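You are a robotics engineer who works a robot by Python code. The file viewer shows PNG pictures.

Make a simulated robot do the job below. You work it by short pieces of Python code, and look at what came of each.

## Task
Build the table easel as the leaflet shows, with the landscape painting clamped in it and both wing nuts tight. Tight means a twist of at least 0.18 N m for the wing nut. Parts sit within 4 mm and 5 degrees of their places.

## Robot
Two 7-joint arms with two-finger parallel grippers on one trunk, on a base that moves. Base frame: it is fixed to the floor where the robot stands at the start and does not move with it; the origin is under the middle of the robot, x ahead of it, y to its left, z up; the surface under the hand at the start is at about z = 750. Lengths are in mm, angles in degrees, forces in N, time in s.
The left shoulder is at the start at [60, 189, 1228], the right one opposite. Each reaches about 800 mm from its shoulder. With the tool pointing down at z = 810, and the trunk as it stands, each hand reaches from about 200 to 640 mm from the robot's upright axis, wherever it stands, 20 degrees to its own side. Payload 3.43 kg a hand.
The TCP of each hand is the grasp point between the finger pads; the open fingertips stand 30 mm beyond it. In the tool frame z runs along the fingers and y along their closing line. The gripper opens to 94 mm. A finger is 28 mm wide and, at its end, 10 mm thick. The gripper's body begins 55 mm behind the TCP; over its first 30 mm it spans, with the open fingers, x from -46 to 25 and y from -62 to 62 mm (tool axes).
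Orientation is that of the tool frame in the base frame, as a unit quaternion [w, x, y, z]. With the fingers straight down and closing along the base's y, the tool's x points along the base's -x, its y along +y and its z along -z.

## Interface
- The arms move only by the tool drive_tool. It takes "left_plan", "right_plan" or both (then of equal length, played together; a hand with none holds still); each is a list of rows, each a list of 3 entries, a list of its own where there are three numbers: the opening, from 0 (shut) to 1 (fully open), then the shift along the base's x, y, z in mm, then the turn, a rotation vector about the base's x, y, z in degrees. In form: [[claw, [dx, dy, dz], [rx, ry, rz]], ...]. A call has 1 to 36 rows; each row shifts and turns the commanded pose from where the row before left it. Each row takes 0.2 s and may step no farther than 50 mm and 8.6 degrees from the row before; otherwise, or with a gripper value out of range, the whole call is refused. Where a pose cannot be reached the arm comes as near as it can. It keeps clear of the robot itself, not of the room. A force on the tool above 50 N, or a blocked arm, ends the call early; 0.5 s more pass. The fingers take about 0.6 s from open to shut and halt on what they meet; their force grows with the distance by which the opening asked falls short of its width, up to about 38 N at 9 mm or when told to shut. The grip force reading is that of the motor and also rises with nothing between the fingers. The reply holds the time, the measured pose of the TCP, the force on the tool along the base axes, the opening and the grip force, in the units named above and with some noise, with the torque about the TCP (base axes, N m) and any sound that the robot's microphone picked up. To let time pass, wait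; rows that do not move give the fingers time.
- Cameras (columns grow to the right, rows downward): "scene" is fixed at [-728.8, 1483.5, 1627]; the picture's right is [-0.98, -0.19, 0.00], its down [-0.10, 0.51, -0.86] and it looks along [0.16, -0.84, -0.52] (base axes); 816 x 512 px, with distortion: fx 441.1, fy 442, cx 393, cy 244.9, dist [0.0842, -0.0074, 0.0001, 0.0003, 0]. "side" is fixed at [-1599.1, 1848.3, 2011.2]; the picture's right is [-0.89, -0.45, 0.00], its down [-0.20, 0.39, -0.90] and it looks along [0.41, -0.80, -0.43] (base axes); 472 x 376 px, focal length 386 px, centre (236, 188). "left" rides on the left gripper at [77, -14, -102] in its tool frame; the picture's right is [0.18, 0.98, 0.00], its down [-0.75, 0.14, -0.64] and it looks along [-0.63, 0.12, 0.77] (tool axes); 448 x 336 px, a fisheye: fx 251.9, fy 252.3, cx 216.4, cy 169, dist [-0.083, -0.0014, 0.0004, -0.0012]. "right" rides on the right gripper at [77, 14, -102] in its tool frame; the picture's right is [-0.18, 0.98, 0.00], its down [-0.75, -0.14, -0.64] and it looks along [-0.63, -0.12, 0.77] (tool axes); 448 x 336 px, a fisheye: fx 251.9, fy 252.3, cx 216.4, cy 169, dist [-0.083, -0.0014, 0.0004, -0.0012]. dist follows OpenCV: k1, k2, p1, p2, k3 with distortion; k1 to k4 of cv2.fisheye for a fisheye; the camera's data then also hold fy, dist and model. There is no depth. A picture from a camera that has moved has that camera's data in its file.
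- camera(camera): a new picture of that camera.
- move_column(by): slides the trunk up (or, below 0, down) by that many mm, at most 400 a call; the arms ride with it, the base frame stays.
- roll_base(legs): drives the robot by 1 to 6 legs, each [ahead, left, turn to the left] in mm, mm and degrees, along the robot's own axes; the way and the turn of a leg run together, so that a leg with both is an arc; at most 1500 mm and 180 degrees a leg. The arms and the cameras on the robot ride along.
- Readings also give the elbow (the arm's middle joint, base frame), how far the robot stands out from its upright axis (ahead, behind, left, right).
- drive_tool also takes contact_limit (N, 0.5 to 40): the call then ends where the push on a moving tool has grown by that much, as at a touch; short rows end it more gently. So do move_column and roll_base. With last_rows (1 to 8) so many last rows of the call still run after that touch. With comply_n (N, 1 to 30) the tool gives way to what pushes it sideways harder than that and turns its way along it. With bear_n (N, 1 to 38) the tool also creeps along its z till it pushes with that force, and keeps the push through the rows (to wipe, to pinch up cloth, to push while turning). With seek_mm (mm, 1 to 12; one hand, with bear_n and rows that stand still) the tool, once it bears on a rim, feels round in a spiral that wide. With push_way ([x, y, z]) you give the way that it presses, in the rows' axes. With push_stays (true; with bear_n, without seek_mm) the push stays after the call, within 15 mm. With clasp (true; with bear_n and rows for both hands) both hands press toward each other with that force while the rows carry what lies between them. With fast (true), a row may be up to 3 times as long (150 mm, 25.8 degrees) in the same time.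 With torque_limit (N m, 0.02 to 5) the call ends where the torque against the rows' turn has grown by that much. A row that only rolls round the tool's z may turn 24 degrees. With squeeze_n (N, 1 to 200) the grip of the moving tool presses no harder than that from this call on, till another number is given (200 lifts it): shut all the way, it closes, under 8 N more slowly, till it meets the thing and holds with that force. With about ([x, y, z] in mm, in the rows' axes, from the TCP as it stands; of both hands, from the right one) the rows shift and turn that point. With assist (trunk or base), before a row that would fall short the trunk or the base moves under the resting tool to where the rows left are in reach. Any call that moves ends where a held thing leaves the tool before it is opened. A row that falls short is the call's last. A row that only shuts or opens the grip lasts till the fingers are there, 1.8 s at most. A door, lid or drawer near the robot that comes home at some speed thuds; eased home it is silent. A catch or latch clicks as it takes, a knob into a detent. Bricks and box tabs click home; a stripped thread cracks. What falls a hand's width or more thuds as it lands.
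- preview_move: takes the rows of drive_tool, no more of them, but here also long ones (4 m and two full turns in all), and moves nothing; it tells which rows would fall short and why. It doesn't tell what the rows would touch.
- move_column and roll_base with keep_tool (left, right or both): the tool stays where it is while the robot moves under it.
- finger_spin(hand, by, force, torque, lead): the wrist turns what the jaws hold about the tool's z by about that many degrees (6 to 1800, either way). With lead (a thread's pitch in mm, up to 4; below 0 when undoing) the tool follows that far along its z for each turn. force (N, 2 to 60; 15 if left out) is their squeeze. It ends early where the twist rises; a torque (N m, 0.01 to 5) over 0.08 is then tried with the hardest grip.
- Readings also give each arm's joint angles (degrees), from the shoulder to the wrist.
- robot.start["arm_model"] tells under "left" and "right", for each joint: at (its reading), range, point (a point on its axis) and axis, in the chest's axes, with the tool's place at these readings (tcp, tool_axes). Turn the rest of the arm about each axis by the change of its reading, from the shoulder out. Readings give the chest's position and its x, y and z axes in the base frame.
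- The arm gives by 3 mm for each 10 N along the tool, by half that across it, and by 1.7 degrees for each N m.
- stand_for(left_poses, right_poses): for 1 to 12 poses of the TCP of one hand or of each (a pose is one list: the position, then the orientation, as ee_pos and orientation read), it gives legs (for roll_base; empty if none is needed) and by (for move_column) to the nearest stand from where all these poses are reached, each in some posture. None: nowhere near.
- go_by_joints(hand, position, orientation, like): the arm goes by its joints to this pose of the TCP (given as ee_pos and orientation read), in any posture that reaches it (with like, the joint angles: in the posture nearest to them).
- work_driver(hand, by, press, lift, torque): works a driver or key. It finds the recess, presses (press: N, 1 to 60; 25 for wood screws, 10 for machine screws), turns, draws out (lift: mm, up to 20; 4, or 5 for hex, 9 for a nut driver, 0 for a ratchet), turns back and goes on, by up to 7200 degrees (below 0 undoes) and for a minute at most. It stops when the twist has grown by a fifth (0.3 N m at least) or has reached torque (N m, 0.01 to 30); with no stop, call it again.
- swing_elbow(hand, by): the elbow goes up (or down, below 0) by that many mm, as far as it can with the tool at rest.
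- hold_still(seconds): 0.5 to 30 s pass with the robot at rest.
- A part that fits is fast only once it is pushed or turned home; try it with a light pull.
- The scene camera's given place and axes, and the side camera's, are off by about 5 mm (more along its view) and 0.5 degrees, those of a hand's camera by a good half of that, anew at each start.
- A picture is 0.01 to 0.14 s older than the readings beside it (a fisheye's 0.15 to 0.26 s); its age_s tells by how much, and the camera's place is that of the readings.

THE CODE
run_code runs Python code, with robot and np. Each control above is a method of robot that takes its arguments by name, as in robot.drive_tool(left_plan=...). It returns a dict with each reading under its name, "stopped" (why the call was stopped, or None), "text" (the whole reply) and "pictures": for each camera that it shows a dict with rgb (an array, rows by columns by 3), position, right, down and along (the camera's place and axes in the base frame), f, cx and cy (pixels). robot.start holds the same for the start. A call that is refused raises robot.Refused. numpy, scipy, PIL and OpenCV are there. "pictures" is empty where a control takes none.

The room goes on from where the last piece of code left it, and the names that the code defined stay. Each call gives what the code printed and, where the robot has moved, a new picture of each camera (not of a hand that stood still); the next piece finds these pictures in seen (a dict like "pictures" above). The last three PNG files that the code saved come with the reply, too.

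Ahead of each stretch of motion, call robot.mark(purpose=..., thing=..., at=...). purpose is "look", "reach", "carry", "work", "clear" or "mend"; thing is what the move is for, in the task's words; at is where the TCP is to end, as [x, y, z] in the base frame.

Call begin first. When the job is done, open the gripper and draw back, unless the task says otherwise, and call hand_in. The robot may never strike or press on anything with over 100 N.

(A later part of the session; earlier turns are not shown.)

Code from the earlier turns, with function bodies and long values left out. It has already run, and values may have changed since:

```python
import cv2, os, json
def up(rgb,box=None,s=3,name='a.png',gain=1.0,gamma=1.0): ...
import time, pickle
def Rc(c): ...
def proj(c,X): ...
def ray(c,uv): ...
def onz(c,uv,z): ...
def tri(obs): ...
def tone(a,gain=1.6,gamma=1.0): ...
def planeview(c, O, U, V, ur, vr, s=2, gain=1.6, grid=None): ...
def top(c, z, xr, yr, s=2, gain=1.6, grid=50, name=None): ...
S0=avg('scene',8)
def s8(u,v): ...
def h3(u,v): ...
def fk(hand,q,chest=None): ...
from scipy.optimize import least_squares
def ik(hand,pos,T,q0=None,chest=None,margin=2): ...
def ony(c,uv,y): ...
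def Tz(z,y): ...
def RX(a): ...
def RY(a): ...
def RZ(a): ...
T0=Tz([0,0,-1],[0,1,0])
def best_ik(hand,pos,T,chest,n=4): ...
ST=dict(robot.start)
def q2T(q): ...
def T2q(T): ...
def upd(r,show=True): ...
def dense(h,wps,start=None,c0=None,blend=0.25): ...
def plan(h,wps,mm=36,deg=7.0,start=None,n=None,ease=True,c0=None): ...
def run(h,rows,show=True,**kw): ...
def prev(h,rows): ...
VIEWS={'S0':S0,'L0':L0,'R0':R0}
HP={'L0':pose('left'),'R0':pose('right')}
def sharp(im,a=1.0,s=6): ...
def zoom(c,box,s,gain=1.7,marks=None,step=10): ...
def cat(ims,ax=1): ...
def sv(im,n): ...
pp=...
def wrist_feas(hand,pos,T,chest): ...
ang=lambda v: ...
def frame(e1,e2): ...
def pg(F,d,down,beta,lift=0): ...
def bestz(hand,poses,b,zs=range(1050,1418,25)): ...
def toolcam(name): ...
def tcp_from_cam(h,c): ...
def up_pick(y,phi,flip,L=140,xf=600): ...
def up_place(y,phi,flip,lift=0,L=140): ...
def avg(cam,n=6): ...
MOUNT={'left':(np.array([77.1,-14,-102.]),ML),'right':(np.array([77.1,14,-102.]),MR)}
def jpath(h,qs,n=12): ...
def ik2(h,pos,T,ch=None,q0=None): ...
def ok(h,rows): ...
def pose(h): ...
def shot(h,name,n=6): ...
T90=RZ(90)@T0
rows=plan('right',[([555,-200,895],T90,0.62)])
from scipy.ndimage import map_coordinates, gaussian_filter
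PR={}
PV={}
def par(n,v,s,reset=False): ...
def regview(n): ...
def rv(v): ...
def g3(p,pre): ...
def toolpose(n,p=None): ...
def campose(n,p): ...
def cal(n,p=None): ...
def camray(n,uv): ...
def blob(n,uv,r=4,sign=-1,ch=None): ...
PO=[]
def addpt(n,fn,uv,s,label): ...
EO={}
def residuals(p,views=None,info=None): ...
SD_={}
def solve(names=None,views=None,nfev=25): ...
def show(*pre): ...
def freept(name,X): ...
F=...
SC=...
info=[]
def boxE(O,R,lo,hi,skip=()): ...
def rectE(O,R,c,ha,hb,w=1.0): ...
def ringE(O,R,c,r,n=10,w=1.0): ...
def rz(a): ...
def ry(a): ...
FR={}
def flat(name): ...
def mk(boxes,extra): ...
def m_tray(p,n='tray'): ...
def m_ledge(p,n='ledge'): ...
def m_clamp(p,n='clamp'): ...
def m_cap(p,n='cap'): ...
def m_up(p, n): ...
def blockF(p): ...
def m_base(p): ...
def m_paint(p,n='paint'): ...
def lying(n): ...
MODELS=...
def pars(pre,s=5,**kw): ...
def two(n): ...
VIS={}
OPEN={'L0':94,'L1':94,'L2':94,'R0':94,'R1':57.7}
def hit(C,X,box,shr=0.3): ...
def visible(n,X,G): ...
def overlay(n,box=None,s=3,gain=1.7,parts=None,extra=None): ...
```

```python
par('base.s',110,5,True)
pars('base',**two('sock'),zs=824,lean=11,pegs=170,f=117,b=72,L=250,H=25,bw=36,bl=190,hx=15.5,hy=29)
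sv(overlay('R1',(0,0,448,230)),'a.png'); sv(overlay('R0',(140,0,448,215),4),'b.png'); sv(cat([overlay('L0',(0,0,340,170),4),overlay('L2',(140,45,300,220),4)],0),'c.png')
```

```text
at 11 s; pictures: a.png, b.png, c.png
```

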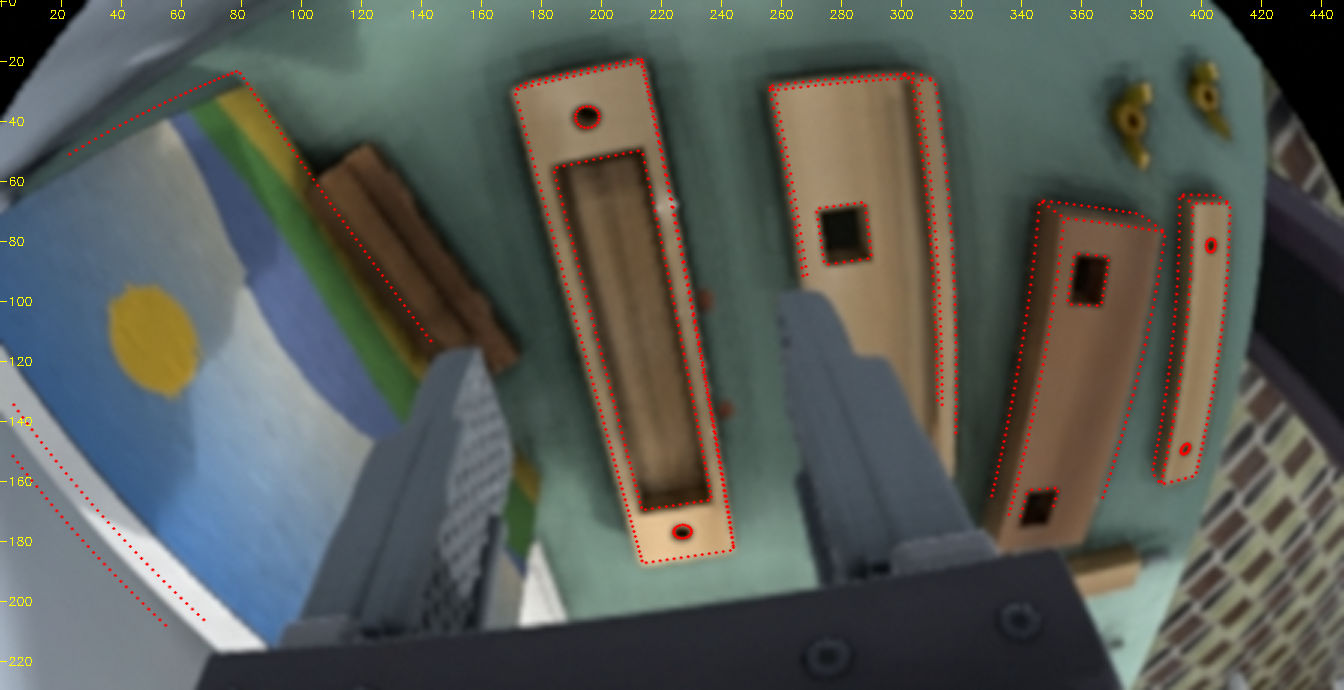

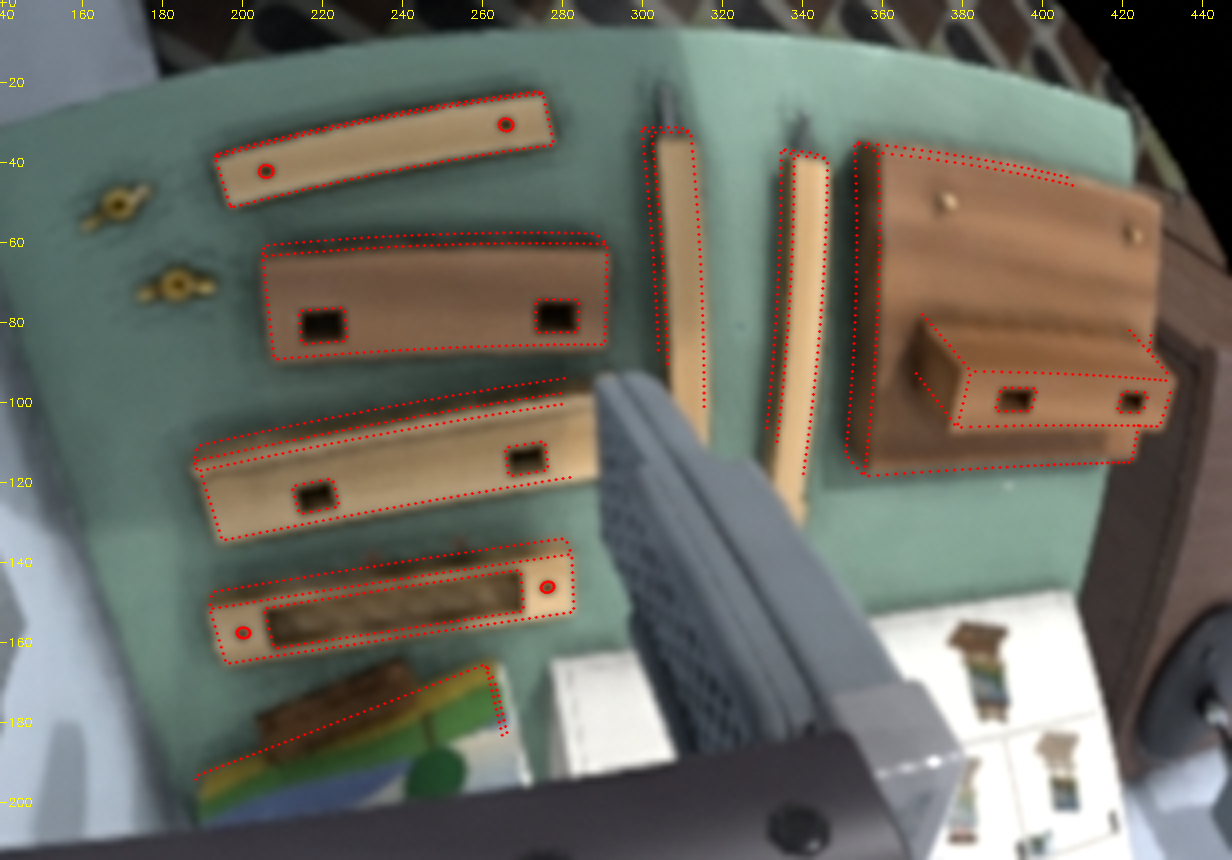

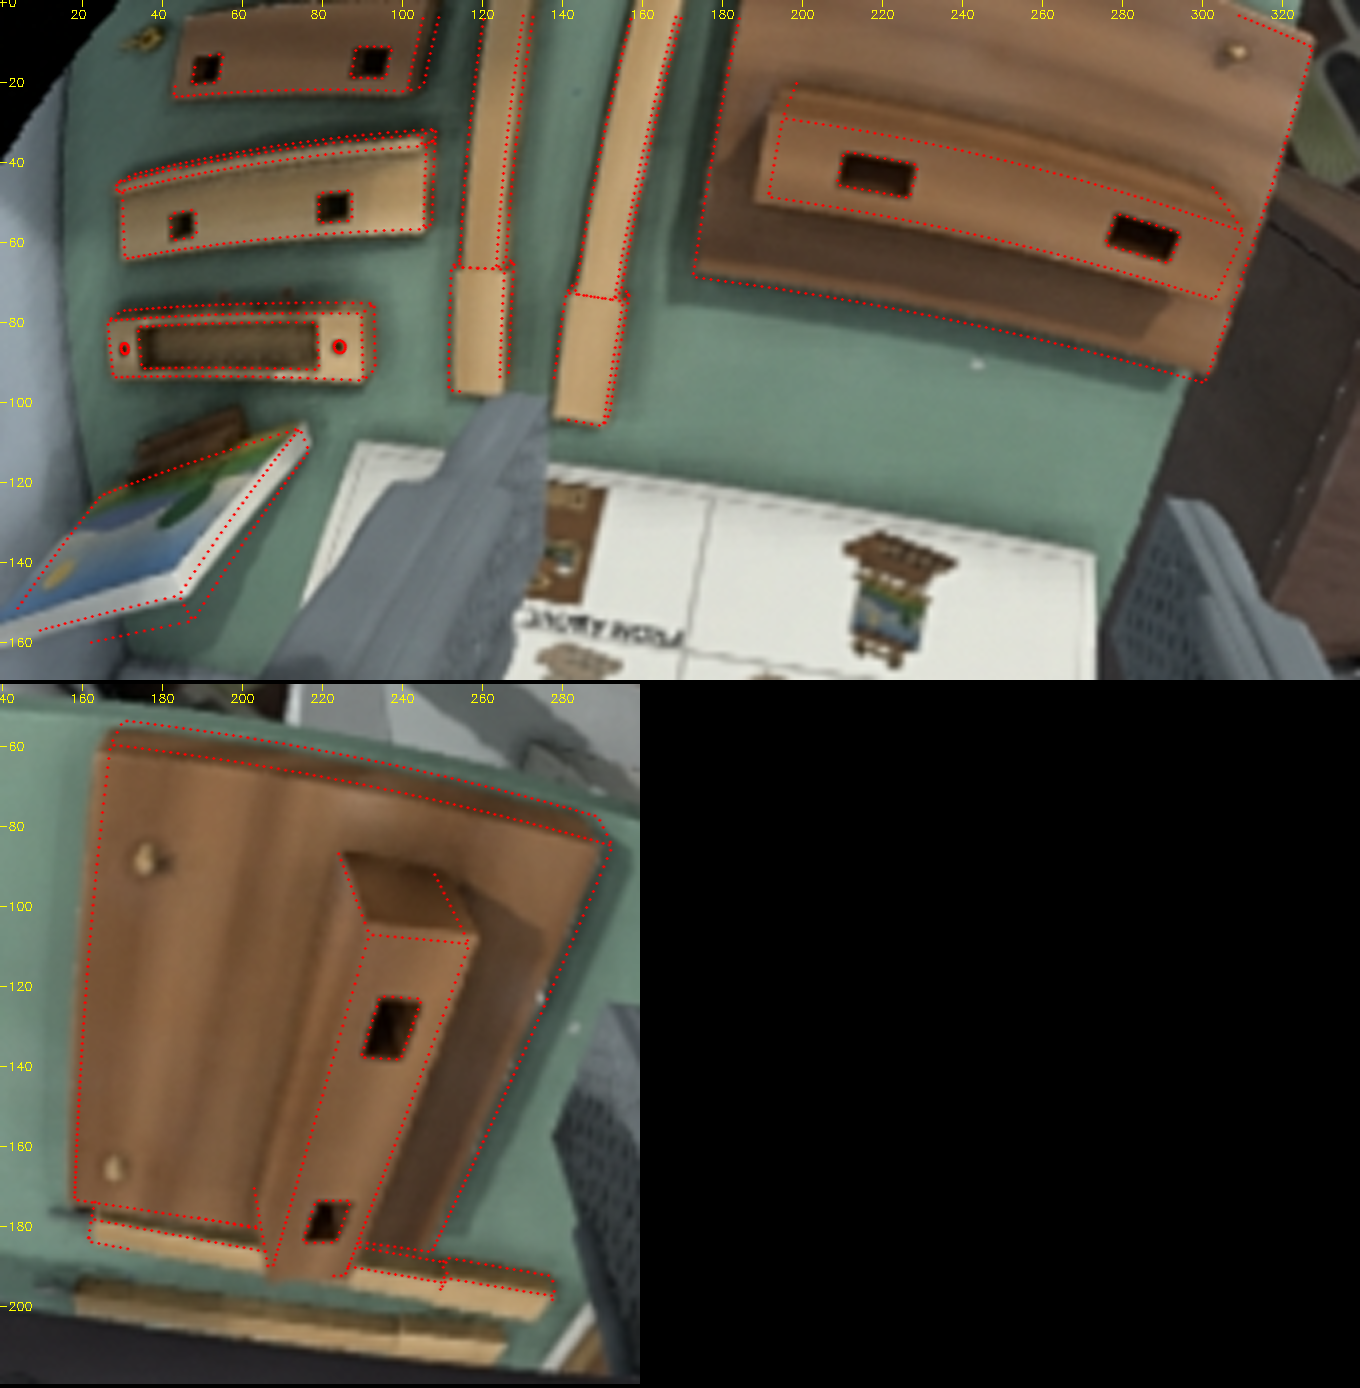

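```python
from scipy.spatial import cKDTree
def loc(part,f): return lambda p:(lambda O,R:O+R@np.array(f(p),float))(*FR[part](p))
pc=lambda sx,sy,sz: loc('paint',lambda p:[sx*p['paint.T']/2,sy*p['paint.W']/2,sz*p['paint.H']])
for k,(sx,sy,sz) in {'TLf':(-1,1,1),'TLb':(1,1,1),'BLf':(-1,1,0),'BLb':(1,1,0)}.items():
    for c,uv in pp[k]:
        n=[x for x in VIEWS if VIEWS[x] is c][0]; addpt(n,pc(sx,sy,sz),uv,1.0,'paint'+k)
addpt('R1',pc(-1,-1,0),h3(247,84),1.0,'paintBR'); addpt('S0',pc(-1,-1,1),(167,157.7),1.0,'paintTR')
solve([k for k in PV if k.startswith('paint.')]); show('paint')
def extract(n,rng=2.0,parts=None,minsep=2.3,thr=3.0):
    regview(n); c=cal(n); im=c['rgb'].astype(float); G={k:MODELS[k](PV) for k in VIS[n]}
    im=np.stack([gaussian_filter(im[...,i],0.4) for i in range(3)],-1)
    S=[]
    for k,g in G.items():
        for ei,(A,B,w) in enumerate(g['edges']):
            Lp=np.linalg.norm(proj(c,A)-proj(c,B)); N=max(1,int(Lp/1.5)); t=(np.arange(N)+.5)/N
            ring=np.linalg.norm(B-A)<3.5
            X=A+(B-A)*t[:,None]; v,uv=visible(n,X,G)
            d=proj(c,X+(B-A)*1e-3)-uv; d/=np.linalg.norm(d,axis=1,keepdims=True)
            inner=(t*Lp>1.6)&((1-t)*Lp>1.6) if not ring else np.ones(N,bool)
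            for j in np.where(v)[0]: S.append((k,ei,uv[j],np.array([-d[j,1],d[j,0]]),w,inner[j],ring))
    for key in [x for x in EO if x[0]==n and (parts is None or x[1] in parts)]: del EO[key]
    if not S: return
    tree=cKDTree([s[2] for s in S]); o=np.arange(-rng-0.5,rng+0.51,0.125); acc={}
    for s in S:
        k,ei,uv,nr,w,inner,ring=s
        if not inner or (parts and k not in parts): continue
        if not ring and any((S[j][0],S[j][1])!=(k,ei) and abs(S[j][3]@nr)>0.8 and abs((S[j][2]-uv)@nr)>0.3 for j in tree.query_ball_point(uv,minsep)): continue
        pts=uv+o[:,None]*nr
        pr=np.stack([map_coordinates(SPL(n,im)[i],[pts[:,1],pts[:,0]],order=3,prefilter=False) for i in range(3)],1)
        g=np.linalg.norm(pr[8:]-pr[:-8],axis=1); j=np.argmax(g)
        if j==0 or j==len(g)-1 or g[j]<thr: continue
        dj=0.5*(g[j-1]-g[j+1])/(g[j-1]-2*g[j]+g[j+1]-1e-9)
        q=uv+(o[j+4]+dj*0.125)*nr
        acc.setdefault((n,k,ei),[]).append((camray(n,q),w*min(1,g[j]/12)))
    for key,l in acc.items():
        EO[key]=(np.array([x[0] for x in l]),np.array([x[1] for x in l])/0.25/np.sqrt(max(len(l),3)))
from scipy.ndimage import spline_filter
_SPL={}
def SPL(n,im):
    if n not in _SPL or _SPL[n][0] is not VIEWS[n]['rgb']: _SPL[n]=(VIEWS[n]['rgb'],[spline_filter(im[...,i],3) for i in range(3)])
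    return _SPL[n][1]
PO[:]=[o for o in PO if o[4].startswith(('red','paint'))]
for k in list(PV):
    if k.split('.')[0] in F and not k.startswith('red'): PV.pop(k); PR.pop(k)
for k in('red1','red2'): PV.pop(k+'.z'); PR.pop(k+'.z')
PO[:]=[(o[0],(lambda p,k=o[4]:np.array([p[k+'.x'],p[k+'.y'],p['table.z']])),o[2],0.5,o[4],o[5]) if o[4].startswith('red') else o for o in PO]
t0=time.time()
for rng in(3.0,2.0,1.5):
    for n in('L0','L1','L2','R0','R1','S0'): extract(n,rng if n!='S0' else 1.2)
    print(solve(nfev=6),len(EO),time.time()-t0)
show('left','right','scene','table','tray','ledge','clamp','cap','up','upA','upB','base','paint')
sv(overlay('R1',(0,0,448,230)),'a.png'); sv(overlay('S0',(100,150,265,280),8),'b.png'); sv(cat([overlay('L0',(0,0,340,170),4),overlay('L2',(140,45,300,220),4)],0),'c.png')
```

```text
paint x=648.53(1.5) y=-193.42(1.0) z=758.80(2.2) yaw=17.63(0.7) lean=0.44(0.7) roll=0.13(1.1) T=14.25(1.2) W=199.24(2.2) H=148.76(2.3)
410.2970646915961 353 9.531929969787598
169.2643746590411 386 18.59008479118347
152.3430935337476 391 27.312072277069092
left tx=3.13(0.8) rx=-0.21(0.1) ty=2.75(0.9) ry=-0.06(0.1) tz=-0.89(1.3) rz=0.04(0.1)
right tx=-1.68(1.0) rx=-0.16(0.1) ty=3.66(0.9) ry=-0.16(0.1) tz=-0.03(1.3) rz=-0.16(0.1)
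scene tx=-2.66(4.3) rx=-0.59(0.1) ty=5.78(3.4) ry=0.01(0.1) tz=-0.13(3.7) rz=-0.16(0.1)
table z=749.69(1.5)
tray x=560.87(0.6) y=-154.39(0.6) yaw=0.20(0.1) L=200.15(0.6) W=40.31(0.3) H=17.50(0.6) pw=29.16(0.3) pl=143.36(0.5) r=3.95(0.1)
ledge x=484.16(0.6) y=-130.01(0.6) yaw=1.86(0.2) L=219.71(0.7) H=13.55(0.7) f=36.20(0.3) b=16.09(0.5) lw=0.03(0.3) lh=19.51(0.8) hx=16.09(0.3) hy=20.19(0.3)
clamp x=396.59(0.6) y=-109.91(0.6) yaw=-5.72(0.2) L=160.22(0.5) H=21.07(0.7) f=34.54(0.4) b=17.24(0.3) hx=15.69(0.3) hy=19.89(0.3)
cap x=309.81(0.6) y=-120.80(0.7) yaw=3.86(0.2) L=150.69(0.5) W=24.99(0.6) H=10.23(0.8) r=3.11(0.1)
up t=15.77(0.8) fw=28.48(0.6) sw=20.55(0.4) fl=68.74(0.7) L=268.78(1.0)
upA x=584.50(0.9) y=14.42(0.7) yaw=0.15(0.2)
upB x=593.32(0.8) y=70.53(0.7) yaw=-3.68(0.2)
base x=436.67(0.5) y=246.73(0.5) yaw=-0.39(0.1) zs=824.33(1.3) lean=10.18(0.5) pegs=169.68(0.5) f=121.14(0.4) b=67.36(0.4) L=249.52(0.6) H=28.67(0.9) bw=40.03(0.4) bl=200.03(0.5) hx=15.73(0.3) hy=27.88(0.3) s=109.86(0.2)
paint x=648.63(0.8) y=-193.60(0.8) z=758.87(1.4) yaw=17.56(0.2) lean=0.03(0.2) roll=0.01(0.2) T=14.97(0.3) W=197.91(0.6) H=148.57(0.8)
at 11 s; pictures: a.png, b.png, c.png
```

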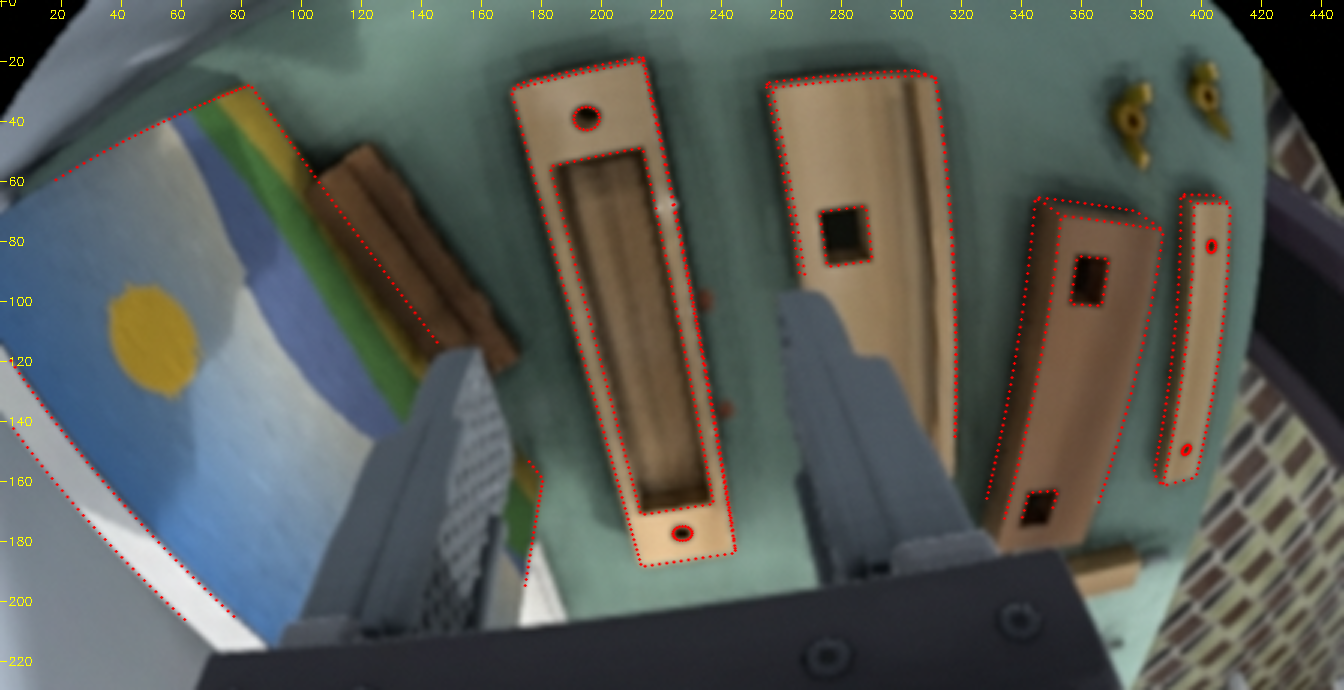

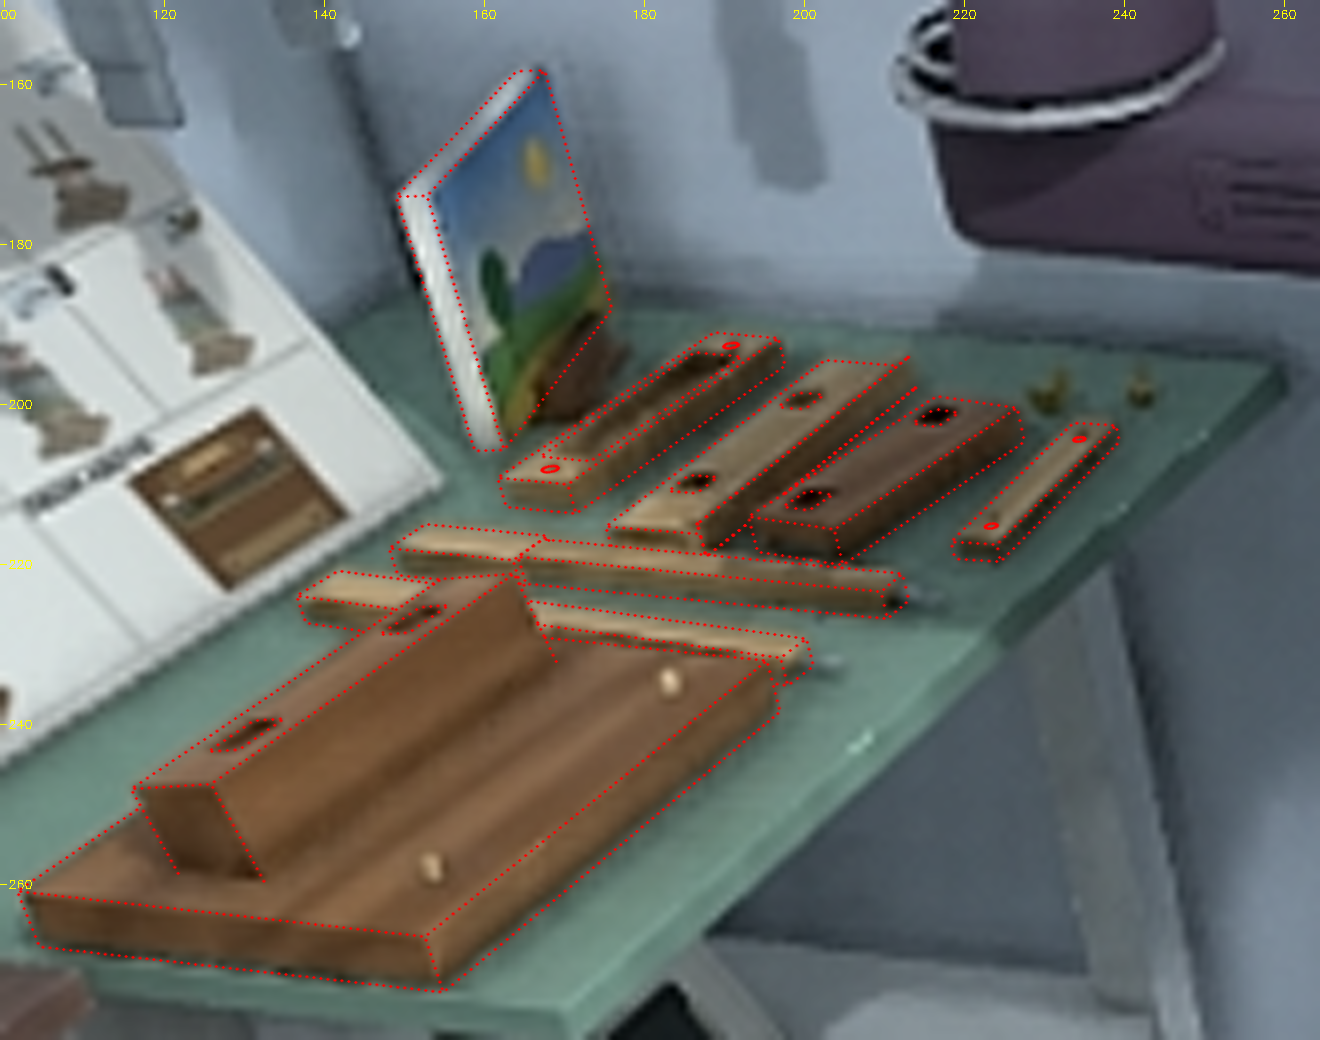

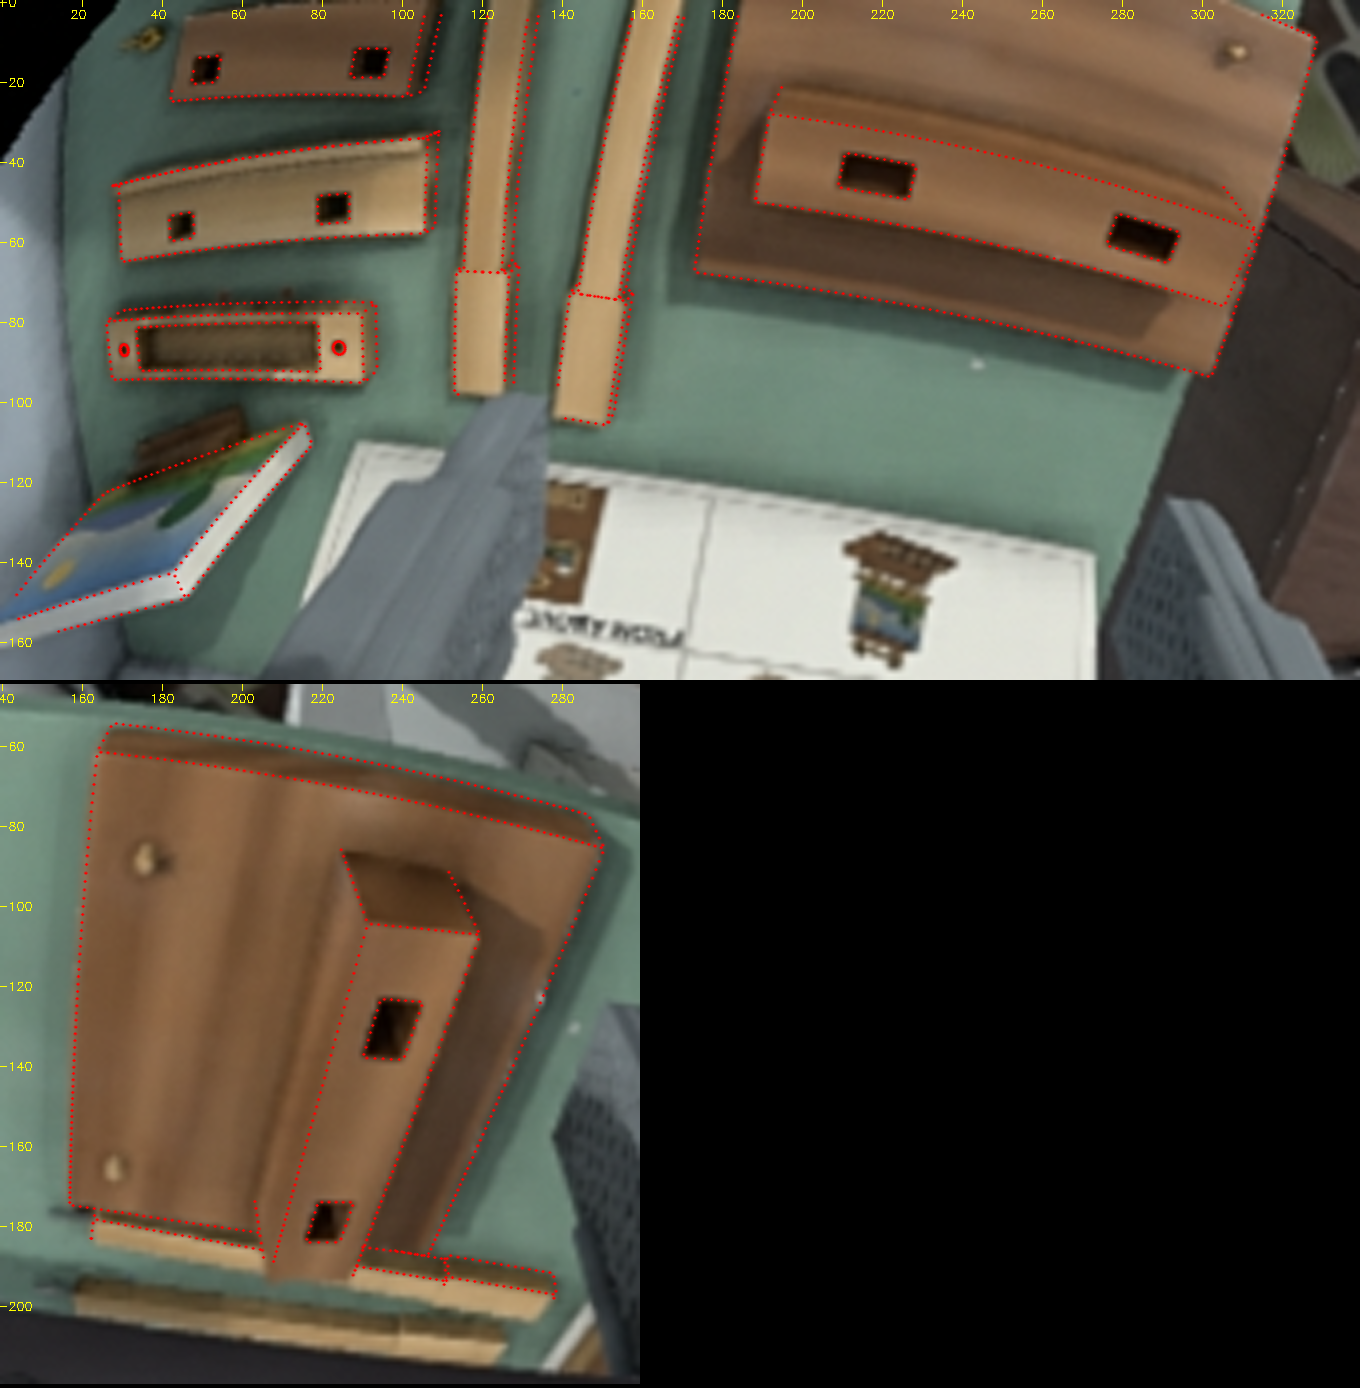

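```python
pars('ledge',H=12,lh=19); par('ledge.lw',6,0.3,True)
def toolc(n):
    c=cal(n); t,T=toolpose(n); c['position']=T.T@(c['position']-t)
    for k in('right','down','along'): c[k]=T.T@c[k]
    return c
c=toolc('R1')
def onax(c,uv,ax,val):
    d=ray(c,uv); return c['position']+d*(val-c['position'][ax])/d[ax]
for nm,uv in {'black L tip':(212,655),'black R tip':(1058,550),'black L base':(165,780),'black R base':(1122,695),'purple L':(132,965),'purple R':(1186,950),'purple L top':(175,812),'purple R top':(1125,745)}.items():
    print(nm,[onax(c,h3(*uv),0,x).round(1) for x in(20,25)])
for nm,uv in {'tipL near':(478,349),'tipL far':(513,462),'tipR near':(780,293)}.items(): print(nm,onax(c,h3(*uv),2,30).round(1))
c0=toolc('R0')
for nm,uv in {'tipL near':(398,365),'tipL far':(440,467),'tipR near':(866,283)}.items(): print(nm,onax(c0,h3(*uv),2,30).round(1))
print('table right edge',[onz(cal('R0'),h3(*p),750).round() for p in[(392,108),(470,385),(555,600)]],[onz(cal('R1'),h3(*p),750).round() for p in[(100,130),(220,45)]])
print('wall foot',onz(cal('S0'),(230,309.5),0).round(),onz(cal('S0'),(365,326),0).round(),onz(cal('R0'),h3(533,30),0).round(),onz(cal('R0'),h3(527,3),0).round())
S2=shot('scene','S2',8)
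t,T=toolpose('R1'); ex=[t+T@np.array([x,y,z]) for x in(-46,25) for y in(-62,62) for z in(-55,-85)]+[t+T@[77,14,-102.]]
tl,Tl=toolpose('L0'); exl=[tl+Tl@np.array([x,y,z]) for x in(-46,25) for y in(-62,62) for z in(-55,-85)]+[tl+Tl@[77,-14,-102.]]+[tl+Tl@np.array([x,y,30.]) for x in(-14,14) for y in(57,-47)]
sv(cat([zoom(S2,(145,105,210,190),9,marks=proj(cal('S2'),ex)),zoom(S0,(90,95,155,180),9,marks=proj(cal('S0'),exl))]),'a.png')
```

```text
black L tip [array([ 20. , -50. , -51.7]), array([ 25. , -43.9, -56.3])]
black R tip [array([ 20. ,  51.5, -51.5]), array([ 25. ,  48.5, -56.1])]
black L base [array([ 20. , -50.1, -71.5]), array([ 25. , -44. , -74.3])]
black R base [array([ 20. ,  51.2, -71. ]), array([ 25. ,  48.2, -73.8])]
purple L [array([ 20. , -47.7, -96.9]), array([ 25. , -41.8, -97.4])]
purple R [array([ 20. ,  50. , -97.9]), array([ 25. ,  47.1, -98.3])]
purple L top [array([ 20. , -46.4, -75.7]), array([ 25. , -40.6, -78. ])]
purple R top [array([ 20. ,  49.6, -76.2]), array([ 25. ,  46.7, -78.6])]
tipL near [ 13.7 -28.6  30. ]
tipL far [-15.1 -29.5  30. ]
tipR near [14.6 32.  30. ]
tipL near [ 14.2 -46.7  30. ]
tipL far [-13.  -46.5  30. ]
tipR near [14.6 49.3 30. ]
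table right edge [array([ 262., -312.,  750.]), array([ 475., -319.,  750.]), array([ 702., -316.,  750.])] [array([ 756., -311.,  750.]), array([ 685., -313.,  750.])]
wall foot [ 567. -329.    0.] [-231. -330.    0.] [ 243. -328.    0.] [ 192. -328.    0.]
at 11 s; pictures: a.png
```

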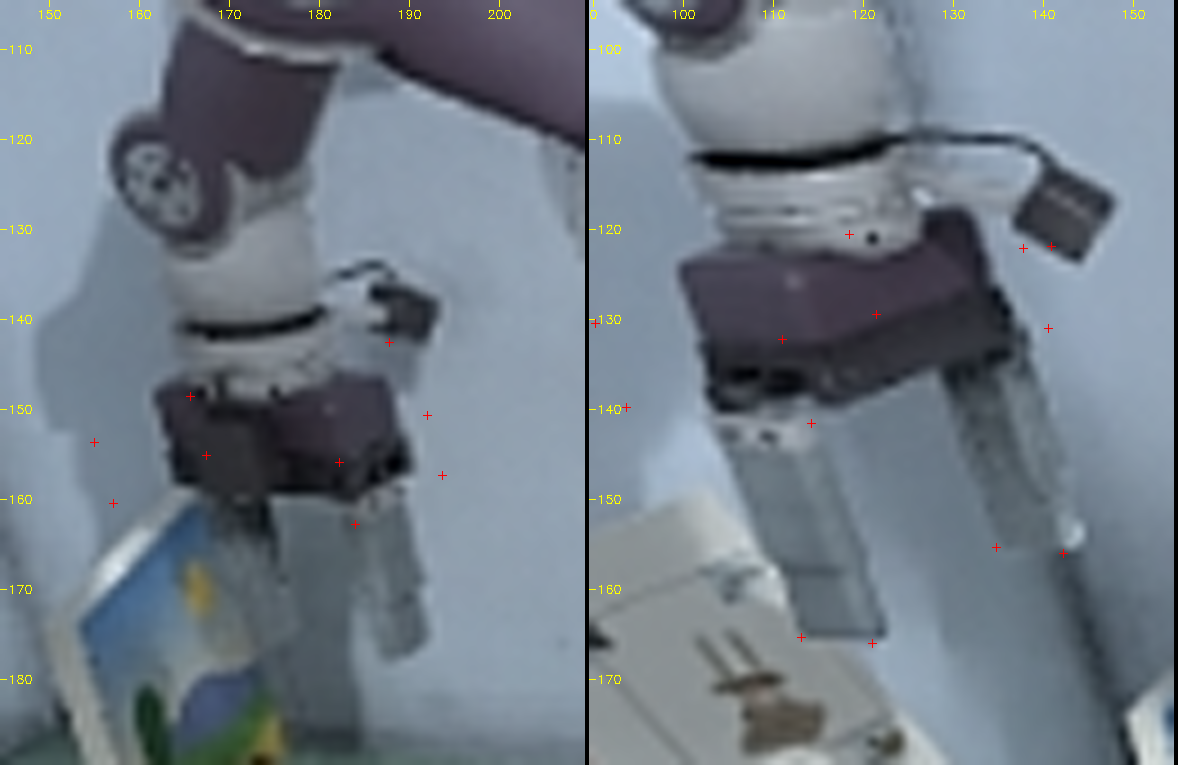

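```python
def toolpt(n,f): return lambda p:(lambda t,T:t+T@np.array(f(p),float))(*toolpose(n,p))
par('fing.e',0.7,0.7,True)
def tipobs(n,uv,x,s,sig=0.6): addpt(n,toolpt(n,lambda p:[x,s*(OPEN[n]/2+p['fing.e']),30]),uv,sig,'tip')
tipobs('R1',h3(478,349),14,-1); tipobs('R1',h3(513,462),-14,-1); tipobs('R1',h3(780,293),14,1)
tipobs('R0',h3(398,365),14,-1); tipobs('R0',h3(440,467),-14,-1); tipobs('R0',h3(866,283),14,1)
tipobs('L2',h3(411,299),14,-1); tipobs('L2',h3(873,374),14,1); tipobs('L2',h3(835,472),-14,1)
PR['table.z']=(750,1.5)
for n in('L0','R0','R1','S0'): extract(n,1.5 if n!='S0' else 1.2,['ledge'])
print(solve(nfev=6)); show('left','right','fing','table','tray','ledge','base')
TRAYG=np.array([PV['tray.x']+0.1,-185,PV['table.z']+33.5]); Tg=RZ(90+PV['tray.yaw'])@T0
rows=plan('right',[(TRAYG+[0,-2,45],Tg,0.60),(TRAYG,Tg,0.60)],mm=28)
if ok('right',rows):
    robot.mark(purpose='reach',thing='tray',at=TRAYG.tolist())
    run('right',rows)
    R2=shot('right','R2'); OPEN['R2']=ST['right_opening']; VIS['R2']=list(MODELS); regview('R2'); print(HP['R2'][0],TRAYG)
    sv(overlay('R2',(0,0,448,230)),'a.png')
```

```text
160.61118477871796
left tx=2.55(0.5) rx=-0.35(0.1) ty=1.35(0.4) ry=-0.04(0.1) tz=-2.49(0.7) rz=-0.04(0.1)
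right tx=-1.42(0.5) rx=-0.26(0.1) ty=2.04(0.4) ry=-0.19(0.1) tz=-0.95(0.7) rz=-0.22(0.1)
fing e=1.48(0.2)
table z=750.60(0.8)
tray x=561.55(0.4) y=-154.82(0.4) yaw=0.28(0.1) L=200.15(0.6) W=40.34(0.3) H=17.51(0.6) pw=29.15(0.3) pl=143.35(0.4) r=3.94(0.1)
ledge x=484.79(0.4) y=-130.55(0.4) yaw=1.92(0.2) L=220.05(0.9) H=13.52(0.6) f=35.97(0.3) b=16.08(0.5) lw=6.28(0.3) lh=19.75(0.8) hx=16.15(0.3) hy=20.15(0.3)
base x=436.73(0.4) y=246.29(0.4) yaw=-0.31(0.1) zs=825.71(0.6) lean=10.17(0.5) pegs=169.67(0.4) f=121.21(0.4) b=67.45(0.4) L=249.78(0.5) H=29.14(0.8) bw=40.07(0.4) bl=200.23(0.5) hx=15.75(0.3) hy=27.91(0.3) s=109.87(0.2)
preview 5 rows: every row is in reach
t 12.3 stopped: None
  right [563.1, -184.7, 784.6] [-0.001, 0.709, -0.705, -0.001] F [-0.5, -0.9, -0.5] M [0.02, 0.01, -0.01] open 56.0 g 0.2 q [-0.2, 84.9, 11.5, 47.1, 0.3, 36.2, -90.3]
  chest [2.3, 0.3, 1225.6] robot [-3.8, -1.2, 0.0]
  > right joints allow a turn about the tool's z of: [260.0, -80.0]
[ 562.87578743 -185.99587908  784.48651906] [ 561.64974026 -185.          784.10219514]
at 12 s; pictures: scene, right, side, a.png
```

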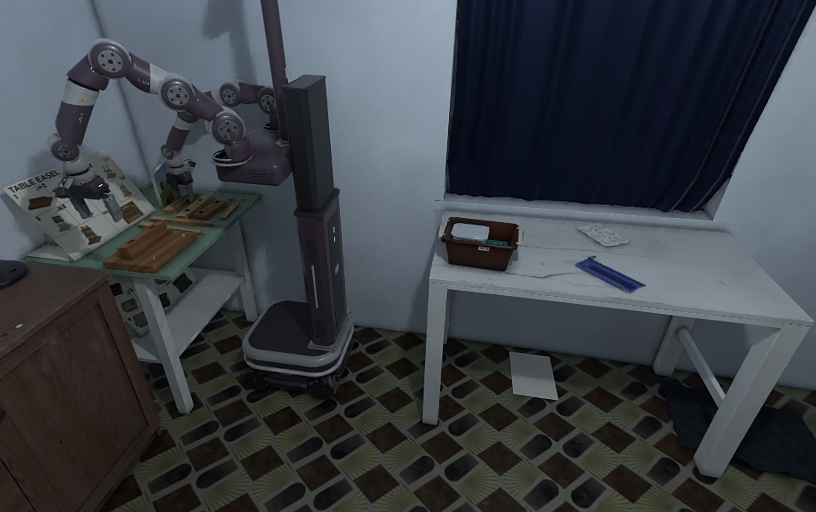

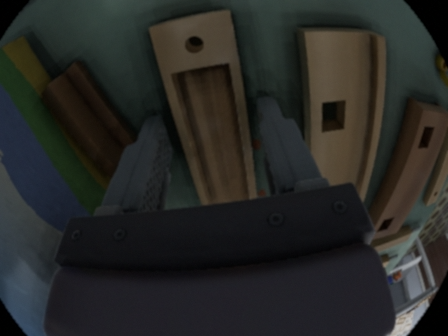

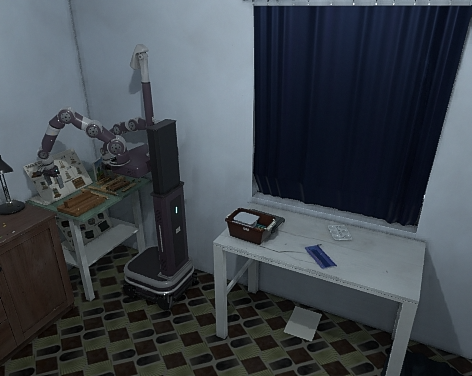

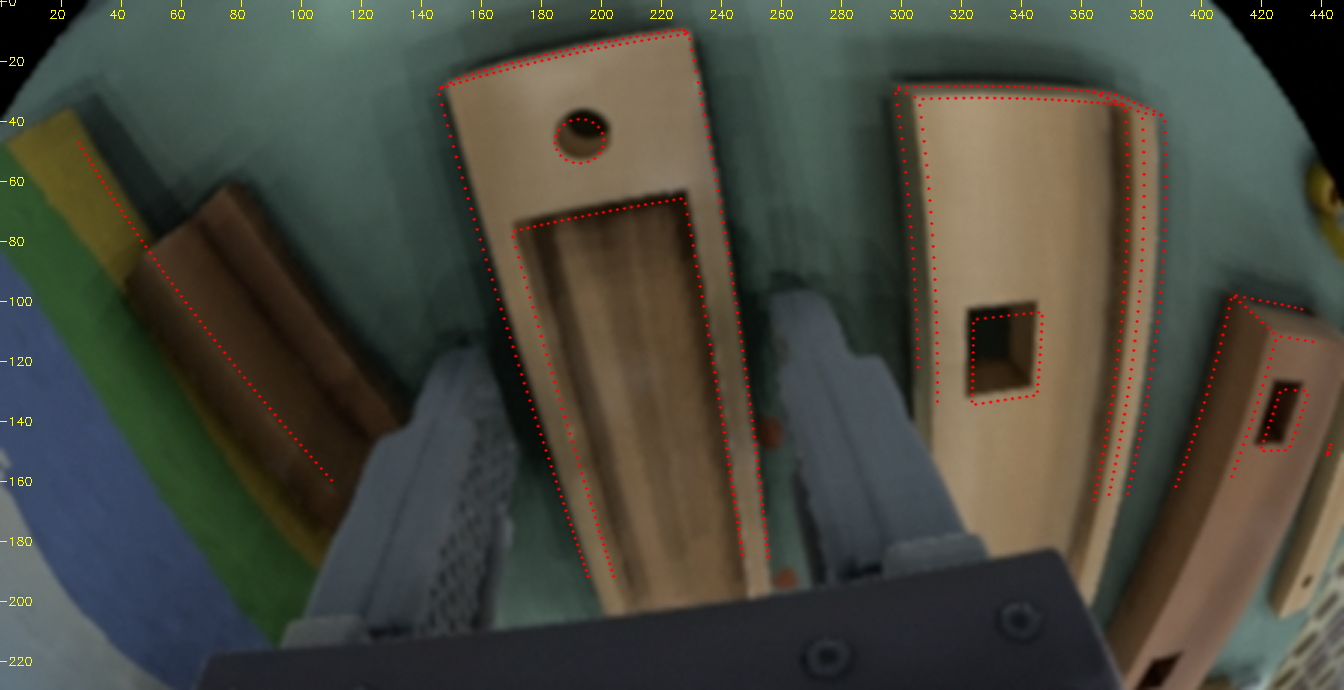

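```python
def regview(n):
    if VIEWS[n]['cam']!='scene':
        for k in 'xyz': par(f'{n}.t{k}',0,0.55); par(f'{n}.r{k}',0,0.14)
for k in PV:
    a=k.split('.')[0]
    if a in HP: PR[k]=(0,0.55 if '.t' in k else 0.14)
def vnames(n): return [k for k in PV if k.startswith(n+'.')]
def names(*pre): return [k for k in PV if k.split('.')[0] in pre]
for rng in(4,2.5,1.5):
    extract('R2',rng); solve(vnames('R2'),['R2'],nfev=8)
print(solve(nfev=6))
for n in('R1','R2'): extract(n,1.5)
print(solve(nfev=6)); show('left','right','R0','R1','R2','L0','L2','table','tray','ledge','base')
sv(overlay('R2',(0,0,448,230)),'a.png')
print('tool',toolpose('R2')[0])
robot.mark(purpose='reach',thing='tray',at=TRAYG.tolist())
run('right',[[0.0,[-1.0,0,0],[0,0,0]],[0.0,[0,0,0],[0,0,0]]],squeeze_n=30)
R3=shot('right','R3'); OPEN['R3']=ST['right_opening']; VIS['R3']=list(MODELS); regview('R3')
sv(overlay('R3',(0,0,448,230)),'b.png')
```

```text
193.93643864134256
197.9359114954479
left tx=2.68(0.5) rx=-0.35(0.1) ty=1.34(0.5) ry=-0.02(0.1) tz=-2.88(0.7) rz=0.00(0.1)
right tx=-1.25(0.5) rx=-0.32(0.1) ty=1.97(0.4) ry=-0.09(0.1) tz=-1.99(0.7) rz=-0.20(0.1)
R0 tx=0.39(0.5) rx=-0.07(0.1) ty=-0.01(0.5) ry=-0.11(0.1) tz=-0.22(0.5) rz=-0.02(0.1)
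R1 tx=-0.51(0.4) rx=-0.07(0.1) ty=-0.61(0.4) ry=-0.05(0.1) tz=-1.08(0.4) rz=-0.03(0.1)
R2 tx=0.10(0.4) rx=-0.04(0.1) ty=0.18(0.4) ry=0.14(0.1) tz=1.42(0.4) rz=0.14(0.1)
L0 tx=-0.25(0.5) rx=-0.06(0.1) ty=0.06(0.4) ry=0.01(0.1) tz=-0.22(0.4) rz=0.02(0.1)
L2 tx=0.28(0.5) rx=-0.00(0.1) ty=0.07(0.5) ry=0.00(0.1) tz=0.17(0.5) rz=0.06(0.1)
table z=749.69(0.7)
tray x=561.42(0.4) y=-155.42(0.4) yaw=0.20(0.1) L=200.49(0.6) W=40.44(0.2) H=17.68(0.6) pw=29.60(0.2) pl=143.73(0.3) r=4.45(0.0)
ledge x=484.60(0.4) y=-131.02(0.4) yaw=1.91(0.1) L=219.96(0.5) H=13.66(0.5) f=36.29(0.2) b=16.26(0.2) lw=6.61(0.2) lh=19.67(0.6) hx=16.40(0.2) hy=20.65(0.2)
base x=436.66(0.5) y=246.44(0.4) yaw=-0.35(0.1) zs=825.51(0.7) lean=10.17(0.5) pegs=169.66(0.3) f=121.39(0.4) b=67.52(0.4) L=250.01(0.5) H=29.75(0.8) bw=40.12(0.4) bl=200.38(0.5) hx=15.77(0.3) hy=27.94(0.3) s=110.12(0.2)
tool [ 562.9723275  -185.81594     785.91038256]
t 13.5 stopped: None
  right [560.7, -186.2, 786.7] [0.0, 0.709, -0.705, -0.002] F [-0.3, 0.7, 0.1] M [0.07, -0.01, 0.05] open 39.0 g 27.5 q [-0.2, 84.6, 11.7, 47.6, 0.3, 36.1, -90.4]
  chest [2.2, 0.3, 1225.5] robot [-3.8, -1.2, 0.0]
  > right joints allow a turn about the tool's z of: [260.0, -80.0]
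at 14 s; pictures: scene, right, side, a.png, b.png
```

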